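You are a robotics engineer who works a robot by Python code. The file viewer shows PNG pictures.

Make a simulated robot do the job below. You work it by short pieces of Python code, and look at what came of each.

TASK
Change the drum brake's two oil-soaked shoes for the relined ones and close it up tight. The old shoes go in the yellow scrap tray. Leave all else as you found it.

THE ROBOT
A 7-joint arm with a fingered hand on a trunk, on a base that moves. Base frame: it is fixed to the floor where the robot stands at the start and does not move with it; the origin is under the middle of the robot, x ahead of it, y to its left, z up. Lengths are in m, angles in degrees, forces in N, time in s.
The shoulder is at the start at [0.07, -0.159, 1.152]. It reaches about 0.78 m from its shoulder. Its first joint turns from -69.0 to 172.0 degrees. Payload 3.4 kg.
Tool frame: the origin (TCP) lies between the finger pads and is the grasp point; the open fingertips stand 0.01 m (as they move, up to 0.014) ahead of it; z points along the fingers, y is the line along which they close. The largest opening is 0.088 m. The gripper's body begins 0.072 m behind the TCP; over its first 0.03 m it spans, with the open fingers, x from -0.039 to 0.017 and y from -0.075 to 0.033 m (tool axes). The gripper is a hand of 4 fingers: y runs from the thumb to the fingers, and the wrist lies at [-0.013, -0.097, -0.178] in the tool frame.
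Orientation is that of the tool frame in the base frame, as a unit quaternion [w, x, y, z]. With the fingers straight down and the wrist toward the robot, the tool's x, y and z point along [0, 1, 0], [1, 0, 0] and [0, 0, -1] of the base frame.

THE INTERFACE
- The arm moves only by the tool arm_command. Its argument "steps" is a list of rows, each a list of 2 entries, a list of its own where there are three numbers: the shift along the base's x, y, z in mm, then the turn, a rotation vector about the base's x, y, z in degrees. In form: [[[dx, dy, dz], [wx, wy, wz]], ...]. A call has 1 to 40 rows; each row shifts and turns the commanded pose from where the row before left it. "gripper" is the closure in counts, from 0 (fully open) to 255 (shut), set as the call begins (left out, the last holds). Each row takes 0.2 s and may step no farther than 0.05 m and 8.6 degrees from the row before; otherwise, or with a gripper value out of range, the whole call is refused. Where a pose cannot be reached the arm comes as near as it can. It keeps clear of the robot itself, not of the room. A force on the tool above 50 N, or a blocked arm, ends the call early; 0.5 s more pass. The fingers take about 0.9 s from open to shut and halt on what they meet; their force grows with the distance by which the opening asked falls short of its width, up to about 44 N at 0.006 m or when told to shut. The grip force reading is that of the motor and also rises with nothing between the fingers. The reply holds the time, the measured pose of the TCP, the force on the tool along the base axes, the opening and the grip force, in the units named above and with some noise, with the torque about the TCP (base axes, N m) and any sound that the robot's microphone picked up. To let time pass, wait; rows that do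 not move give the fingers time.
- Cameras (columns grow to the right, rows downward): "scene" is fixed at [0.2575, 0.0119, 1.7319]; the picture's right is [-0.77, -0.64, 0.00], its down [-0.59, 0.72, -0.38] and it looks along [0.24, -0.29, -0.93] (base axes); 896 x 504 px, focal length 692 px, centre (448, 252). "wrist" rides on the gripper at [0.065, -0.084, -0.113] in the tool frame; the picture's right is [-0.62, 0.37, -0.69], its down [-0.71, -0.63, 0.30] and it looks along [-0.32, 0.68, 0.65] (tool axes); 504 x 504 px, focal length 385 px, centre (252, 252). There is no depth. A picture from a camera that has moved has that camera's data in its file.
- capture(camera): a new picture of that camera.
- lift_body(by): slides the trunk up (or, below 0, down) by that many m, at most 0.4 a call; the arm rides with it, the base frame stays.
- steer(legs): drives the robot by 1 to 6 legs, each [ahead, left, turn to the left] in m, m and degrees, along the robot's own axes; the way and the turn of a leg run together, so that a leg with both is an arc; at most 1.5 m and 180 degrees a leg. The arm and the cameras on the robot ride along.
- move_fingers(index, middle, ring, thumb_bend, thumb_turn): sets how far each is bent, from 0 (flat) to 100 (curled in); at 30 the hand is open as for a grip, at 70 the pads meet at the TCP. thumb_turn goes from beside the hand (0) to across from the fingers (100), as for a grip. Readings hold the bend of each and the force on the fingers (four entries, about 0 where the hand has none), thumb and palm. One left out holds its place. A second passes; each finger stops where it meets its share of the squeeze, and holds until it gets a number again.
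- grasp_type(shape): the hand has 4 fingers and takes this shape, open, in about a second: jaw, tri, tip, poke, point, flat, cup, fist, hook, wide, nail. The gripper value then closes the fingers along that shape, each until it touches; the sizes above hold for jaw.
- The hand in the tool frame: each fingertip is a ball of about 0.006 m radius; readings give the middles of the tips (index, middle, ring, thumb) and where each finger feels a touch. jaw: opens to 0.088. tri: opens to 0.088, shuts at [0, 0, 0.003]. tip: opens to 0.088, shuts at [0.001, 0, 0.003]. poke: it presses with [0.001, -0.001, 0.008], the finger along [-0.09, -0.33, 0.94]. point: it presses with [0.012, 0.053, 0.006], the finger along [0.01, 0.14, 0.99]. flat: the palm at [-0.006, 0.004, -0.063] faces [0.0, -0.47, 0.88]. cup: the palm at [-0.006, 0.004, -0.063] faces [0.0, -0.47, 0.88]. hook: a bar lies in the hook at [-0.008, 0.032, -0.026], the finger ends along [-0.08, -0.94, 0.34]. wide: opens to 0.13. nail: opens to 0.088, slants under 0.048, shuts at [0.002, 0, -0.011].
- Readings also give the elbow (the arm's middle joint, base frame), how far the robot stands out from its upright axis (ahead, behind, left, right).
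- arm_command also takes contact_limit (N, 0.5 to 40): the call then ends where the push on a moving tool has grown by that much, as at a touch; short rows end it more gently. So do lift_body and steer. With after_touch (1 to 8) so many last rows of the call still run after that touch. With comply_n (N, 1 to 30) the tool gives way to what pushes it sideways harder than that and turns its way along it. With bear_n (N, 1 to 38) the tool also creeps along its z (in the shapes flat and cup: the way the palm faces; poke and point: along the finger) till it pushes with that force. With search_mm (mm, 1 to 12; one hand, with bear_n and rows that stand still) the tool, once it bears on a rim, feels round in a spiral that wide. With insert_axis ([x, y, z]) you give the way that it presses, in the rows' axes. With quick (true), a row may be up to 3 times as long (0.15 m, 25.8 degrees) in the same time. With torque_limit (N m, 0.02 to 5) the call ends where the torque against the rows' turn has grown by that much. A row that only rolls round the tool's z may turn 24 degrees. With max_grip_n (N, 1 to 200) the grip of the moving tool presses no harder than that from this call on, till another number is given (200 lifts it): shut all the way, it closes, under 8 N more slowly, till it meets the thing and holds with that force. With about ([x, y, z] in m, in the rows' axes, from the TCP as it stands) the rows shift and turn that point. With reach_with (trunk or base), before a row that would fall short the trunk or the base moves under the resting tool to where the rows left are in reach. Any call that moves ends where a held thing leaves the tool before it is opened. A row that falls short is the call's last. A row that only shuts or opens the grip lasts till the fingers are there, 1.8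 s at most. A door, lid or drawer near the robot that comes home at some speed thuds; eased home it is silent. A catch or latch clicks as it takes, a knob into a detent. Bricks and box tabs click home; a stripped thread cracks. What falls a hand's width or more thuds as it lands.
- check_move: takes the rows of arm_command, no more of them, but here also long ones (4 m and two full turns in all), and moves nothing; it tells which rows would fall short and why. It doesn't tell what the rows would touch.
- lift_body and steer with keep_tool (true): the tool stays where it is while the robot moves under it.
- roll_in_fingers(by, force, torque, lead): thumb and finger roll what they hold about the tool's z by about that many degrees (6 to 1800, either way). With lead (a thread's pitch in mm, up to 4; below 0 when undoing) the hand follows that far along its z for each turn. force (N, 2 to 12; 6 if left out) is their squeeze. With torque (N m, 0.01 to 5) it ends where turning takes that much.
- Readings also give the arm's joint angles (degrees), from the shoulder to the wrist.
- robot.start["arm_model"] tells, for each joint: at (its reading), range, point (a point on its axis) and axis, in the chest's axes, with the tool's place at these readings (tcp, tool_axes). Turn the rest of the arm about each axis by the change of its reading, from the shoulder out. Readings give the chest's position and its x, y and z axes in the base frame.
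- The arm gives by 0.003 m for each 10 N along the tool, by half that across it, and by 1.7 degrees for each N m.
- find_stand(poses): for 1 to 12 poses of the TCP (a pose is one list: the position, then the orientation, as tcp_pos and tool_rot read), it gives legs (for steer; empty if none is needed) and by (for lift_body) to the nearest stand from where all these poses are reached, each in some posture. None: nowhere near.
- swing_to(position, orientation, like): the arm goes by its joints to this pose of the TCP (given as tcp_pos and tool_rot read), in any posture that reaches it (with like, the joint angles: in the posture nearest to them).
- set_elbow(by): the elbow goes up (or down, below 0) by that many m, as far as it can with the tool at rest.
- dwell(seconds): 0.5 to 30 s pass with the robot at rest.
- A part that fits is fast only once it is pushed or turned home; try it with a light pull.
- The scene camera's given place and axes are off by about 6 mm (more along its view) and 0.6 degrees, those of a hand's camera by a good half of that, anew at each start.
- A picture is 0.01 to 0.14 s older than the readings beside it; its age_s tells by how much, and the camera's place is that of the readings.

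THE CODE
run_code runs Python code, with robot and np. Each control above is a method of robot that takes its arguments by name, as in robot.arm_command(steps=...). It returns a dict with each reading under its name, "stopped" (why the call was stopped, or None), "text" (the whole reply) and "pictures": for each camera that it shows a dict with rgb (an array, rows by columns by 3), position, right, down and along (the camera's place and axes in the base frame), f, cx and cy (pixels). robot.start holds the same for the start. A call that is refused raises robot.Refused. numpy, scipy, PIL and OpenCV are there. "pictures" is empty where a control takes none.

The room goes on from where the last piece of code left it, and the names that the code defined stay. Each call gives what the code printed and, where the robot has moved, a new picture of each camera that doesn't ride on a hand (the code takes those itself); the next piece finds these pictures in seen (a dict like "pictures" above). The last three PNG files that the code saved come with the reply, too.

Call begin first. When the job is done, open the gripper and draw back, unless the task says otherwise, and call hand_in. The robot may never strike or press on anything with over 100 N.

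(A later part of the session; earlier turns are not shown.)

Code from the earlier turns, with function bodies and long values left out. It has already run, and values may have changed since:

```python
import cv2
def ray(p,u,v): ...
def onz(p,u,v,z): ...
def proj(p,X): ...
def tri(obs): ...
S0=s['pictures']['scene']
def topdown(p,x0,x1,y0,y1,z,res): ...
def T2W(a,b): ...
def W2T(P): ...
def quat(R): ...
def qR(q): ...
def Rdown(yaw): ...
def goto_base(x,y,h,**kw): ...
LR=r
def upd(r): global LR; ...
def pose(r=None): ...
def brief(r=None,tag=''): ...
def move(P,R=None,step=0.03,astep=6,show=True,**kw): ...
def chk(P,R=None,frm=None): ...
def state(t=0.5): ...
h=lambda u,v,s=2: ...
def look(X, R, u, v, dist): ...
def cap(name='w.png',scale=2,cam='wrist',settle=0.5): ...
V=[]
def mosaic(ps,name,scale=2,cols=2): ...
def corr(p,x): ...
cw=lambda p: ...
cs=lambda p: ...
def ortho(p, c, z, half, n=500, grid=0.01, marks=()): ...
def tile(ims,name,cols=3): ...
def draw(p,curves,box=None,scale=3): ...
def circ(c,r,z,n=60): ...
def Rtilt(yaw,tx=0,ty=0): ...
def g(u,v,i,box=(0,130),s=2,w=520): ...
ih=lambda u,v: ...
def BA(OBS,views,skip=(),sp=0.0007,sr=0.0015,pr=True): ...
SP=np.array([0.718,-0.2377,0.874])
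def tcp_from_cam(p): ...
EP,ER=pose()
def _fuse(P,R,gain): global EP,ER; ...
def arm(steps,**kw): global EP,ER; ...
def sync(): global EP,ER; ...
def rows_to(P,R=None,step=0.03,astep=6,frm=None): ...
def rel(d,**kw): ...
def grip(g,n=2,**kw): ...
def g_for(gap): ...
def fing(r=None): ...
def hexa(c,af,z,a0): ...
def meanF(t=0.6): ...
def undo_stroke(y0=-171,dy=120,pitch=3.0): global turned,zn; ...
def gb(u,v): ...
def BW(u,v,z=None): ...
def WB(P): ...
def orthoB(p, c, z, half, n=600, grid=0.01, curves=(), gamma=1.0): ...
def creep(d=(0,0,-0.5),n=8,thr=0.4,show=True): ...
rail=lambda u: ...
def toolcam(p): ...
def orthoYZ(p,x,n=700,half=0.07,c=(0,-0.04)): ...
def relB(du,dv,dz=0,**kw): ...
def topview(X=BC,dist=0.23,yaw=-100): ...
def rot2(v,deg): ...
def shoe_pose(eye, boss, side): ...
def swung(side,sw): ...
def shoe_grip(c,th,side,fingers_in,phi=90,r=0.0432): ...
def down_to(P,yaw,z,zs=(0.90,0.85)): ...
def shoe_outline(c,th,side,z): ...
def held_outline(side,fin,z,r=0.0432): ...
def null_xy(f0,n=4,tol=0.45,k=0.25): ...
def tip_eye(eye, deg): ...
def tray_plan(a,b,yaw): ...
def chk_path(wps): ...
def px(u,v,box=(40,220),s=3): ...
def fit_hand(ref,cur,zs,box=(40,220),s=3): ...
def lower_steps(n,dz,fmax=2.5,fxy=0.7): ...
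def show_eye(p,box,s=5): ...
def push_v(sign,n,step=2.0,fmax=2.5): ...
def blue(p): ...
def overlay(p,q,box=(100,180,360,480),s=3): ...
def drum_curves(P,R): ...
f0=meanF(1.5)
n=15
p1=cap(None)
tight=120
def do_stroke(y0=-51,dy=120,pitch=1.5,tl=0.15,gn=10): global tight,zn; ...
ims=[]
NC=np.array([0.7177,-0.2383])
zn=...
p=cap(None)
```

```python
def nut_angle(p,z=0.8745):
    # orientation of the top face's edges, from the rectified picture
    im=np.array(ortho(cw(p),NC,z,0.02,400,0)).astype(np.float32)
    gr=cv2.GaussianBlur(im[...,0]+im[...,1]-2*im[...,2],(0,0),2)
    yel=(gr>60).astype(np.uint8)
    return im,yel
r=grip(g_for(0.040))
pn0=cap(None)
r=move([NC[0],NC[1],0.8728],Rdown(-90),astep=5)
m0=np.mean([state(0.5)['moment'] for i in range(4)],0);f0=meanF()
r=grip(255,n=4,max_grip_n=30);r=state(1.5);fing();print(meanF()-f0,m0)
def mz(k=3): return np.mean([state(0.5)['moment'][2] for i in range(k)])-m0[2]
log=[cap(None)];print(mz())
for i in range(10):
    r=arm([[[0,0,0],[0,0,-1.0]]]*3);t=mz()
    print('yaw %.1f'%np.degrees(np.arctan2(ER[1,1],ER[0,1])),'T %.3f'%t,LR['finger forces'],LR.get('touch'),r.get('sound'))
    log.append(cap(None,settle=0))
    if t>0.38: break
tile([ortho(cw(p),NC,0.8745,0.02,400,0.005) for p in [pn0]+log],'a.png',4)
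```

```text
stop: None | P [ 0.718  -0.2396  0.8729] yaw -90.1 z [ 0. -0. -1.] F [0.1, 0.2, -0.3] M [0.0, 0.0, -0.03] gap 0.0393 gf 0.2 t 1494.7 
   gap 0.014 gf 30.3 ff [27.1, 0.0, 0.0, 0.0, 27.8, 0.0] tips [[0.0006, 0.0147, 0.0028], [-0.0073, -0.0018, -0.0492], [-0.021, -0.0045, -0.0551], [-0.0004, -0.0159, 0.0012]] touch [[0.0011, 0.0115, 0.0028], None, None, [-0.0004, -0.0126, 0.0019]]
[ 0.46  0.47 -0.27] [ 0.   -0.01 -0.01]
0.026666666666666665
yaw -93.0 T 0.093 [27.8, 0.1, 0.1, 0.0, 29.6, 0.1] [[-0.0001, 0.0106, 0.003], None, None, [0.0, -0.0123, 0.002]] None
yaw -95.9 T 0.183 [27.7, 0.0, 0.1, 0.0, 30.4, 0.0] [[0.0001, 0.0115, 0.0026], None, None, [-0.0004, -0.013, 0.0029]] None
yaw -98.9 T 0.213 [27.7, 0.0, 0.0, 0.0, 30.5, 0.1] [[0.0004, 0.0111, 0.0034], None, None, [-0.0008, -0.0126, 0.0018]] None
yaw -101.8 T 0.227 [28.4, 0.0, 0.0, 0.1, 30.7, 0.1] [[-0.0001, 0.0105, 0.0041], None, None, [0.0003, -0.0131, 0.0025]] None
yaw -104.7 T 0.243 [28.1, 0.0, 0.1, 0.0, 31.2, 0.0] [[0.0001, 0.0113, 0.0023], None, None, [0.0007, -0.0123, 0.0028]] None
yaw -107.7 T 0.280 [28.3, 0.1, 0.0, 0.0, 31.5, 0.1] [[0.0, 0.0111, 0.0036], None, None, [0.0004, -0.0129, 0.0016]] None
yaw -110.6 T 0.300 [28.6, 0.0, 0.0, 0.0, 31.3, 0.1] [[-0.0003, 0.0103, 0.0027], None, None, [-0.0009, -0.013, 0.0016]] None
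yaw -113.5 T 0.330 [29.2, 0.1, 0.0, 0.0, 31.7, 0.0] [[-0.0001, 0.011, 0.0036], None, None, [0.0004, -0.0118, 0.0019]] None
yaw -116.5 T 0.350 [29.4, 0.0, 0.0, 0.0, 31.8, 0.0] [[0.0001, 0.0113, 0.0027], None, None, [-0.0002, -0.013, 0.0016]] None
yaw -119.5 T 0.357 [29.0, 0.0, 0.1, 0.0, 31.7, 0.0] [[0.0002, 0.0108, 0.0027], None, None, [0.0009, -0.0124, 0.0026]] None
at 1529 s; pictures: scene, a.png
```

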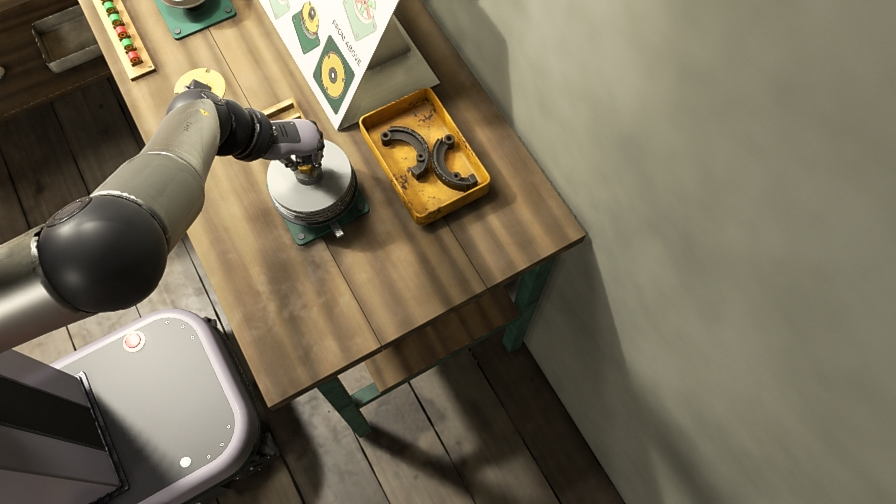

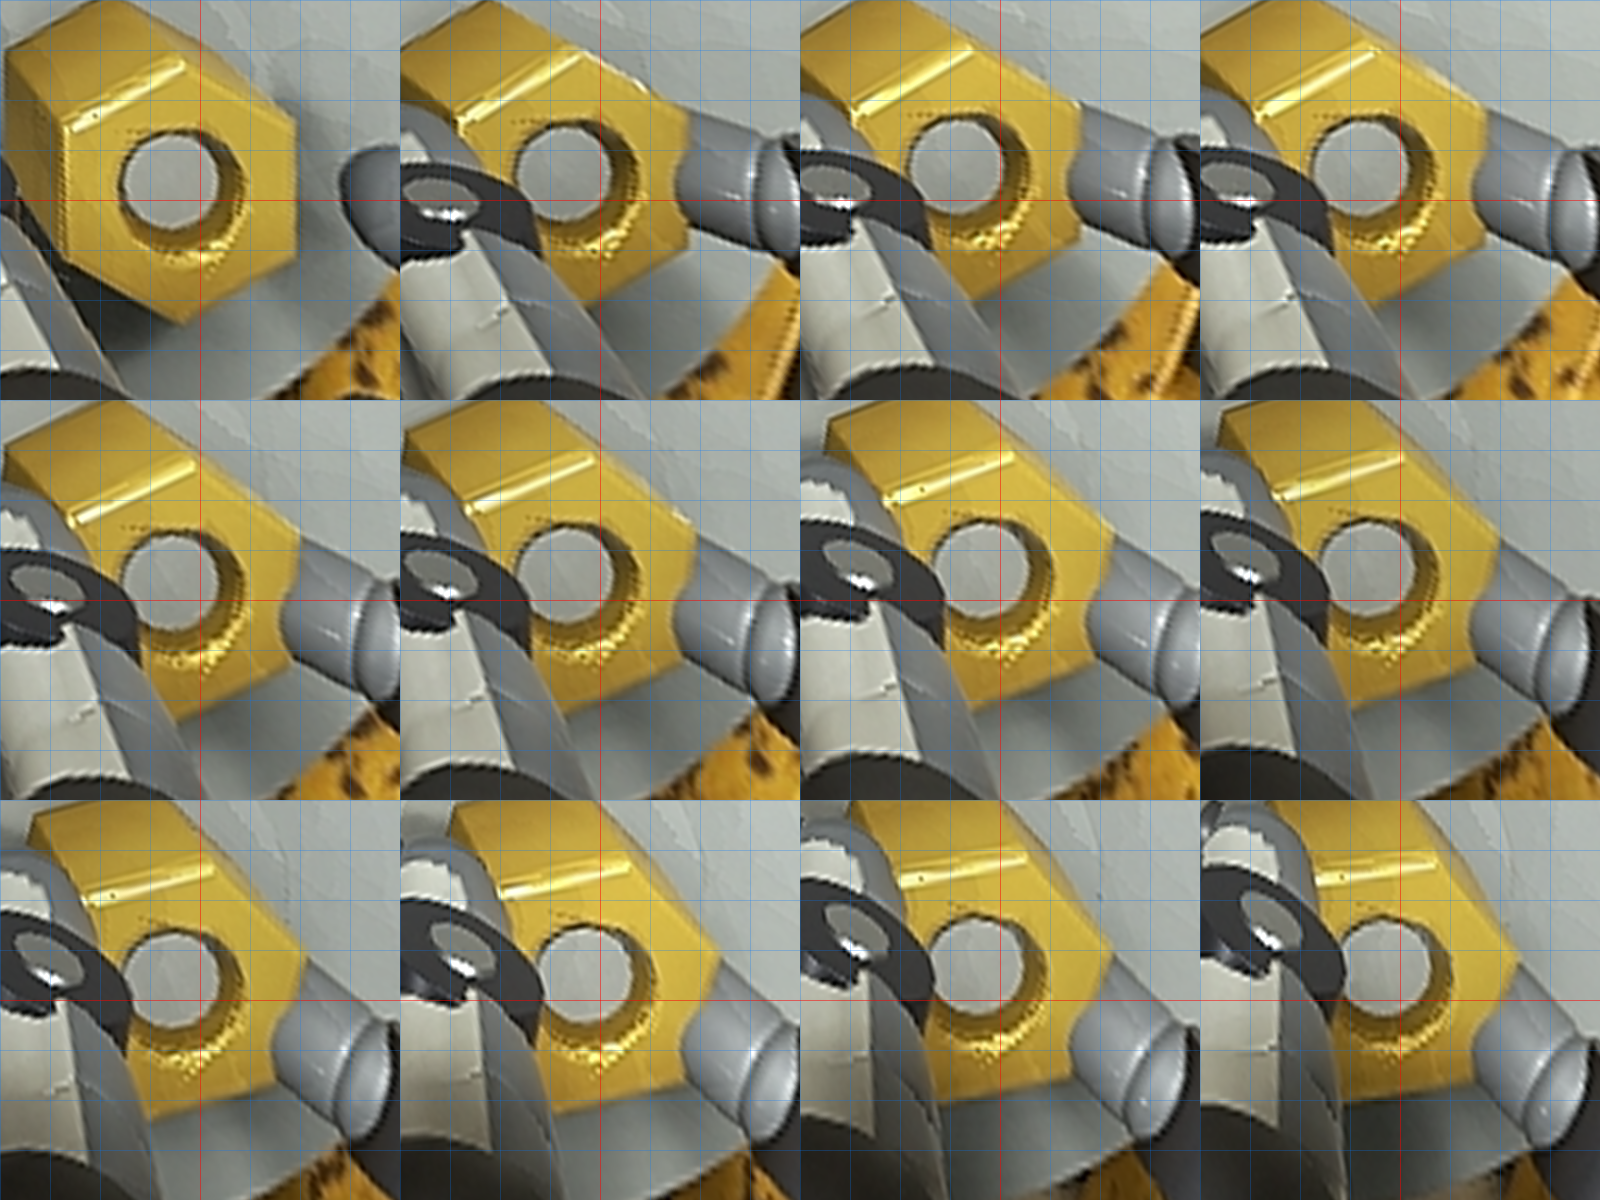

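```python
r=arm([[[0,0,0],[0,0,3.0]]]*2)
r=grip(g_for(0.040))
r=move([NC[0],NC[1],0.8724],Rdown(-113),astep=5)
pn1=cap(None)
m0=np.mean([state(0.5)['moment'] for i in range(4)],0);f0=meanF()
r=grip(255,n=4,max_grip_n=38);r=state(2);fing();print(meanF()-f0,m0,mz())
log=[]
for i in range(14):
    r=arm([[[0,0,0],[0,0,-1.0]]]*3);t=mz()
    print('yaw %.1f'%np.degrees(np.arctan2(ER[1,1],ER[0,1])),'T %.3f'%t,LR['finger forces'],LR.get('touch'),r.get('sound'),r['stopped'])
    if i%2==1: log.append(cap(None,settle=0))
    if t>0.58 or r['stopped'] or r.get('sound'): break
log.append(cap(None,settle=0))
tile([ortho(cw(p),NC,0.8745,0.02,400,0.005) for p in [pn1]+log],'a.png',4)
```

```text
stop: None | P [ 0.7168 -0.2396  0.8712] yaw -113.7 z [-0.005 -0.005 -1.   ] F [-0.2, -0.1, -0.2] M [-0.02, -0.02, 0.01] gap 0.0384 gf 0.1 t 1532.8 
   gap 0.0146 gf 38.6 ff [30.4, 0.1, 0.1, 0.0, 33.0, 0.0] tips [[-0.0002, 0.0137, 0.003], [-0.007, -0.0028, -0.0486], [-0.0216, -0.0029, -0.0555], [0.0002, -0.0149, 0.002]] touch [[0.0007, 0.0118, 0.0032], None, None, [0.0001, -0.0113, 0.0014]]
[2.81 1.91 0.48] [-0.0025 -0.02   -0.0075] 0.21083333333333337
yaw -116.2 T 0.254 [32.0, 0.0, 0.0, 0.1, 34.8, 0.0] [[0.0, 0.0116, 0.0029], None, None, [-0.0003, -0.0129, 0.0026]] None None
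yaw -119.1 T 0.344 [33.2, 0.0, 0.0, 0.0, 36.3, 0.1] [[-0.0006, 0.0123, 0.0033], None, None, [-0.0007, -0.0119, 0.0019]] None None
yaw -121.9 T 0.368 [33.2, 0.1, 0.1, 0.1, 36.6, 0.0] [[0.0, 0.0115, 0.0033], None, None, [0.0002, -0.0129, 0.0027]] None None
yaw -124.8 T 0.397 [33.6, 0.1, 0.1, 0.1, 36.4, 0.1] [[0.0, 0.0128, 0.0031], None, None, [0.0002, -0.0123, 0.0021]] None None
yaw -127.8 T 0.377 [34.0, 0.0, 0.1, 0.0, 37.2, 0.1] [[0.0006, 0.0118, 0.0022], None, None, [0.0001, -0.0127, 0.0022]] None None
yaw -130.8 T 0.417 [34.7, 0.0, 0.0, 0.0, 37.2, 0.0] [[-0.0003, 0.0119, 0.0029], None, None, [-0.0009, -0.0117, 0.002]] None None
yaw -133.7 T 0.427 [35.1, 0.1, 0.1, 0.0, 38.0, 0.1] [[0.0001, 0.013, 0.0027], None, None, [-0.0015, -0.0116, 0.0023]] None None
yaw -136.6 T 0.394 [35.4, 0.1, 0.0, 0.0, 37.8, 0.1] [[0.0, 0.0125, 0.0038], None, None, [-0.0024, -0.0126, 0.0024]] None None
yaw -139.6 T 0.427 [35.1, 0.0, 0.0, 0.0, 39.9, 0.0] [[-0.0005, 0.0127, 0.0031], None, None, [-0.0015, -0.0116, 0.0015]] None None
yaw -142.7 T 0.441 [36.7, 0.0, 0.0, 0.0, 39.5, 0.0] [[-0.0003, 0.013, 0.0029], None, None, [-0.0025, -0.0124, 0.0012]] None None
yaw -145.6 T 0.451 [37.0, 0.1, 0.0, 0.0, 39.7, 0.1] [[0.0001, 0.0125, 0.0029], None, None, [-0.0041, -0.0113, 0.0013]] None None
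yaw -148.6 T 0.461 [38.0, 0.1, 0.0, 0.0, 39.8, 0.0] [[0.0004, 0.012, 0.0027], None, None, [-0.0041, -0.0114, 0.0012]] None None
yaw -151.6 T 0.467 [39.6, 0.0, 0.0, 0.0, 40.8, 0.0] [[0.0001, 0.0119, 0.0025], None, None, [-0.0057, -0.0122, 0.0013]] None None
yaw -154.6 T 0.504 [40.1, 0.0, 0.0, 0.0, 41.2, 0.1] [[-0.0003, 0.0124, 0.0029], None, None, [-0.006, -0.0117, 0.0004]] None None
at 1577 s; pictures: scene, a.png
```

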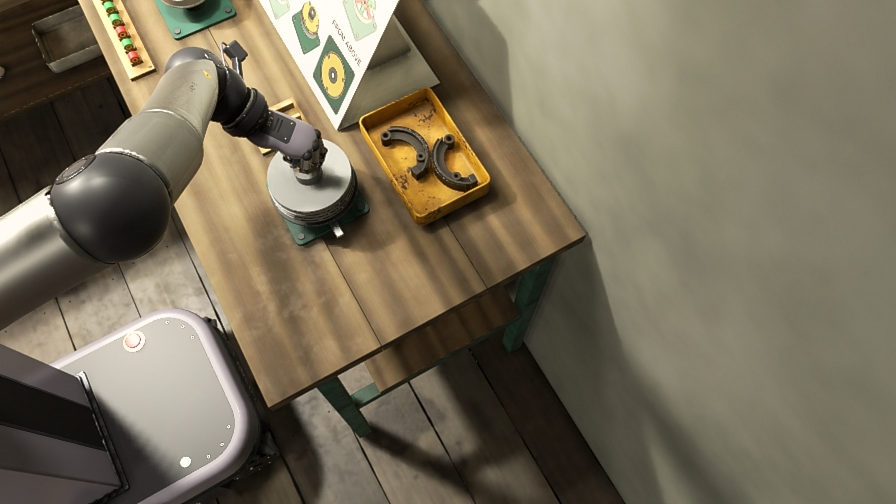

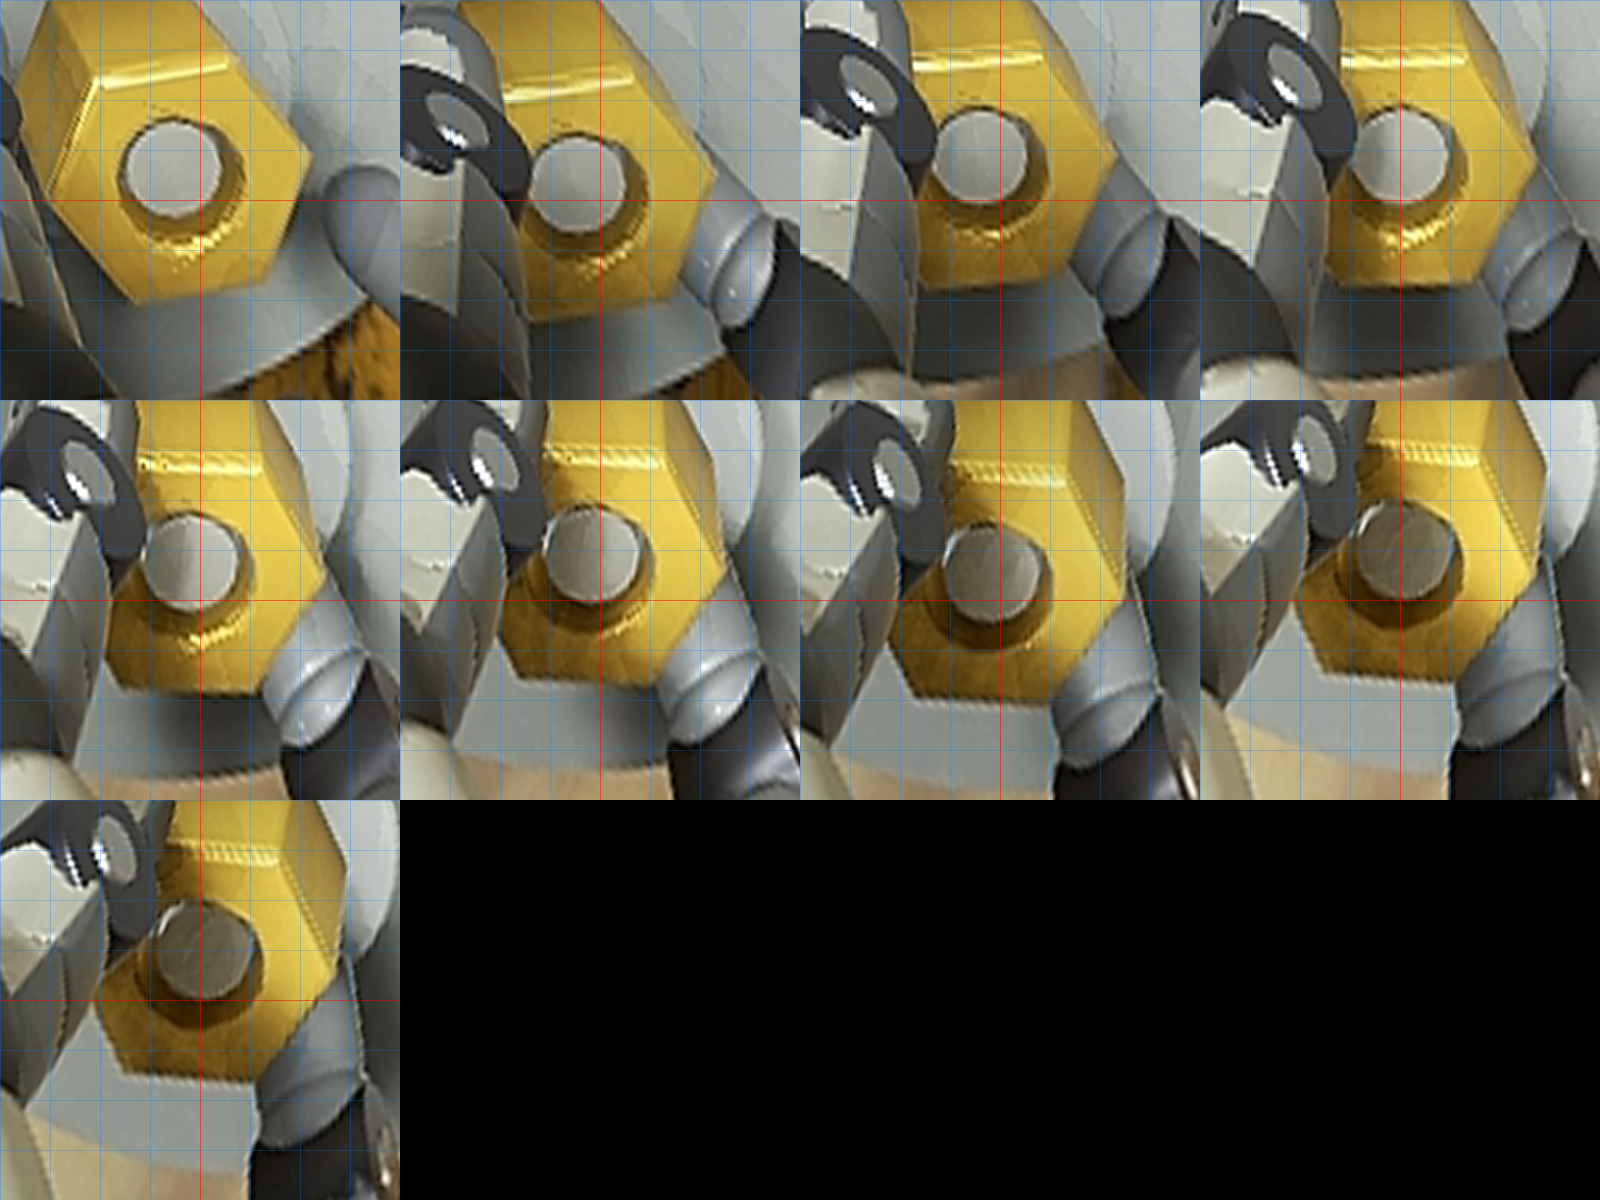

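```python
r=arm([[[0,0,0],[0,0,3.0]]]*3)
r=grip(g_for(0.040))
r=move([NC[0],NC[1],0.8724],Rdown(-113),astep=5)
pn2=cap(None)
m0=np.mean([state(0.5)['moment'] for i in range(4)],0);f0=meanF()
r=grip(255,n=4,max_grip_n=44);r=state(2);fing();print(meanF()-f0,m0,mz())
for i in range(12):
    r=arm([[[0,0,0],[0,0,-1.5]]]*2);t=mz(2)
    print('yaw %.1f'%np.degrees(np.arctan2(ER[1,1],ER[0,1])),'T %.3f'%t,LR['finger forces'],r.get('sound'),r['stopped'])
    if t>0.55 or r['stopped'] or r.get('sound'): break
r=arm([[[0,0,0],[0,0,3.0]]]*2)
r=grip(g_for(0.044))
r=rel([0,0,14],step=0.003)
r=move([NC[0],NC[1],0.888],Rdown(-113),astep=5)
pn3=cap(None)
tile([ortho(cw(p),NC,0.8745,0.02,500,0.005) for p in [pn1,pn2,pn3]],'a.png',4)
```

```text
stop: None | P [ 0.7159 -0.2381  0.8734] yaw -113.8 z [-0.003  0.005 -1.   ] F [0.0, -0.7, -0.2] M [0.0, -0.03, -0.03] gap 0.0409 gf 0.1 t 1582.0 
   gap 0.019 gf 43.8 ff [29.5, 0.0, 0.0, 0.1, 35.7, 0.1] tips [[0.0002, 0.0163, 0.0017], [-0.0065, -0.0021, -0.0492], [-0.0211, -0.0039, -0.0551], [0.001, -0.013, 0.0011]] touch [[0.0002, 0.0135, 0.0031], None, None, [0.0002, -0.01, 0.0007]]
[2.   5.99 0.33] [ 0.02   -0.0125  0.015 ] -0.08833333333333335
yaw -116.4 T -0.055 [30.0, 0.0, 0.0, 0.0, 35.7, 0.0] None None
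yaw -119.4 T -0.045 [30.3, 0.0, 0.0, 0.1, 35.7, 0.1] None None
yaw -122.5 T 0.005 [30.7, 0.0, 0.1, 0.0, 36.1, 0.0] None None
yaw -125.5 T 0.090 [31.0, 0.0, 0.0, 0.0, 36.3, 0.0] None None
yaw -128.4 T 0.245 [30.6, 0.1, 0.1, 0.1, 36.0, 0.1] None None
yaw -131.3 T 0.320 [31.7, 0.1, 0.1, 0.1, 36.6, 0.0] None None
yaw -134.1 T 0.305 [33.1, 0.1, 0.0, 0.0, 37.7, 0.0] None None
yaw -137.0 T 0.355 [34.6, 0.0, 0.0, 0.0, 39.0, 0.1] None None
yaw -139.9 T 0.375 [35.5, 0.1, 0.1, 0.0, 39.7, 0.0] None None
yaw -142.8 T 0.360 [35.8, 0.0, 0.0, 0.1, 40.4, 0.0] None None
yaw -145.8 T 0.380 [36.7, 0.0, 0.0, 0.1, 40.6, 0.1] None None
yaw -148.7 T 0.385 [37.8, 0.1, 0.0, 0.0, 41.3, 0.0] None None
 stop: None | P [ 0.7155 -0.2376  0.8857] yaw -143.7 z [-0.003  0.004 -1.   ] F [0.3, -1.4, 0.1] M [0.01, 0.01, 0.01] gap 0.044 gf 0.0 t 1618.7 
 stop: None | P [ 0.7177 -0.2397  0.8875] yaw -113.4 z [-0.007 -0.005 -1.   ] F [-1.0, 0.4, -0.1] M [-0.02, 0.0, -0.01] gap 0.044 gf 0.1 t 1620.7
at 1621 s; pictures: scene, a.png
```

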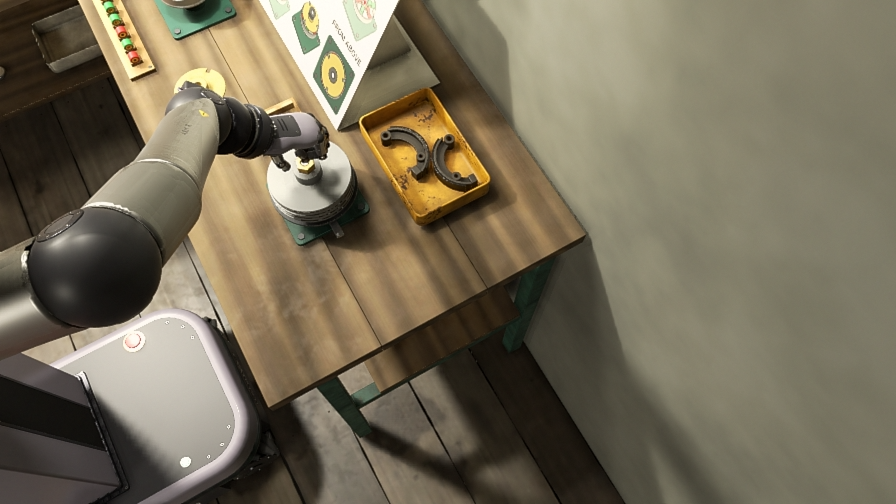

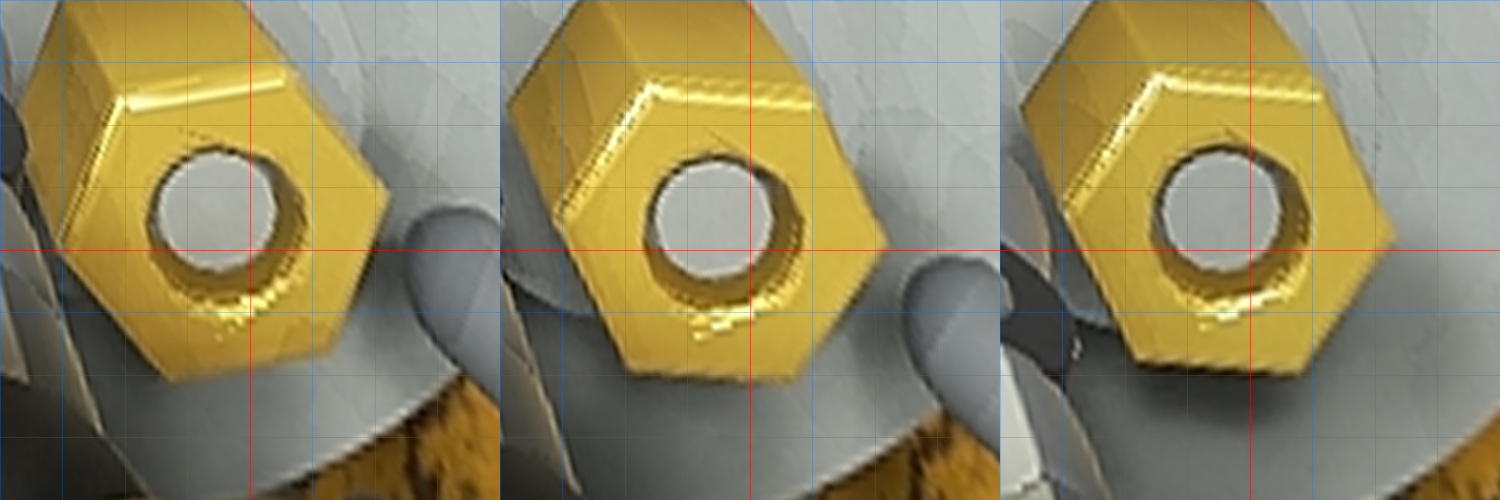

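```python
r=rel([0,0,50],step=0.012)
r=upd(robot.grasp_type(shape='jaw'));r=grip(0,max_grip_n=200)
VF=[]
for yaw in (-115,-70):
    r=move(look([0.721,-0.234,0.84],Rdown(yaw),130,250,0.29),Rdown(yaw));VF.append(cap(None))
tile([draw(q,[],(0,150,230,390),3) for q in (V[1],VF[0],V[2],VF[1])],'a.png',2)
r=move([0.86,-0.02,1.05],Rdown(-111));print(r['joint angles'])
r=upd(robot.steer(legs=[[-0.12,0,0]]));sync();brief()
sc=robot.capture(camera='scene')['pictures']['scene']
tile([draw(q,[],(80,0,600,360),2).resize((900,623)) for q in (S0,sc)],'b.png',2)
```

```text
stop: None | P [ 0.7166 -0.2376  0.9395] yaw -113.7 z [-0.005 -0.003 -1.   ] F [0.0, 0.1, -0.2] M [-0.02, 0.02, 0.03] gap 0.044 gf 0.1 t 1622.8 
 stop: None | P [ 0.7215 -0.1561  0.967 ] yaw -114.8 z [ 0.004 -0.001 -1.   ] F [0.3, 1.4, 0.3] M [-0.01, 0.01, 0.01] gap 0.0855 gf 0.1 t 1626.1 
 stop: None | P [ 0.6665 -0.1751  0.9691] yaw -70.3 z [ 0.001 -0.008 -1.   ] F [0.0, 0.3, 0.5] M [0.02, -0.02, -0.04] gap 0.0855 gf 0.0 t 1628.7 
 stop: None | P [ 0.8106 -0.0618  1.03  ] yaw -100.8 z [ 0.003  0.01  -1.   ] F [0.3, 0.6, 0.2] M [-0.01, 0.02, 0.04] gap 0.0855 gf 0.2 t 1631.4 
[150.3, 30.3, 59.7, 144.0, -93.4, -57.5, 101.5]
 stop: None | P [0.8522 0.0505 1.031 ] yaw -100.7 z [ 0.003  0.01  -1.   ] F [0.3, 0.7, -0.7] M [0.02, -0.02, 0.01] gap 0.0855 gf 0.1 t 1633.0
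at 1633 s; pictures: scene, a.png, b.png
```

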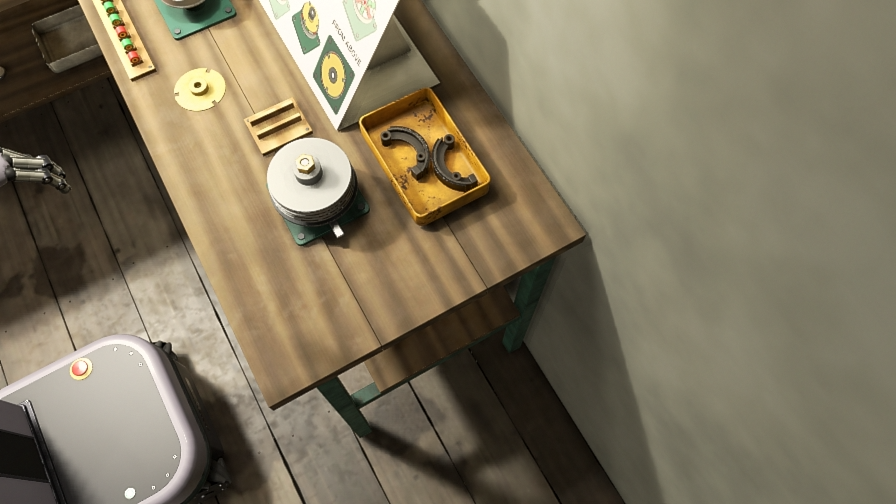

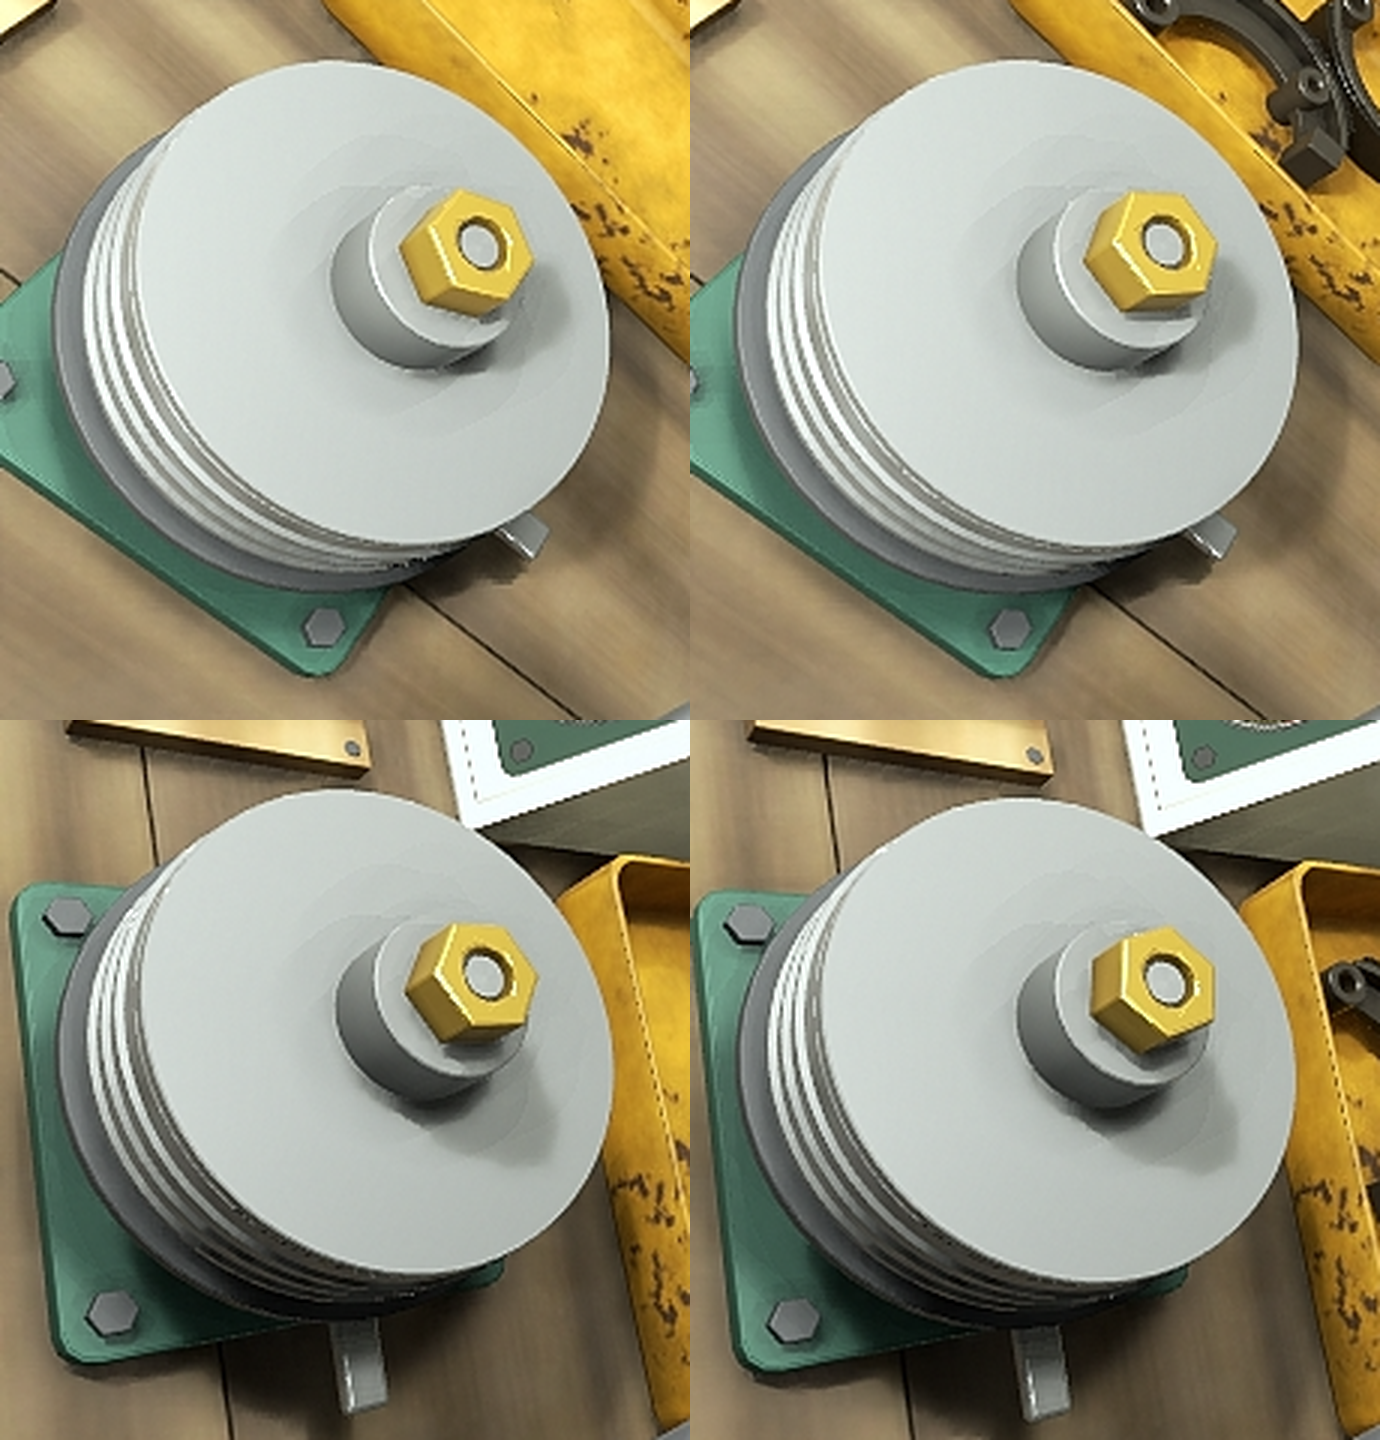

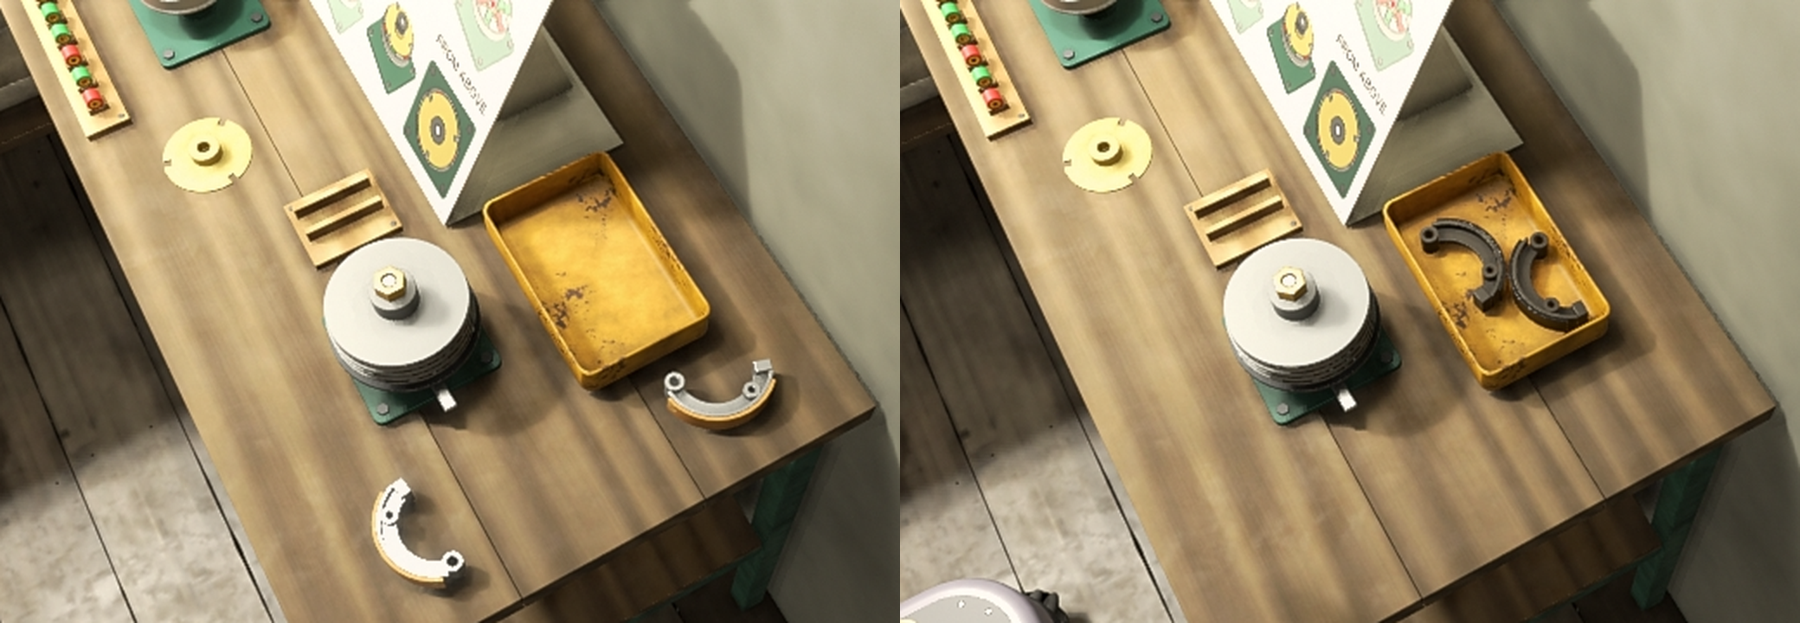

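Request:
hand_in()

```text
Handed in.
```

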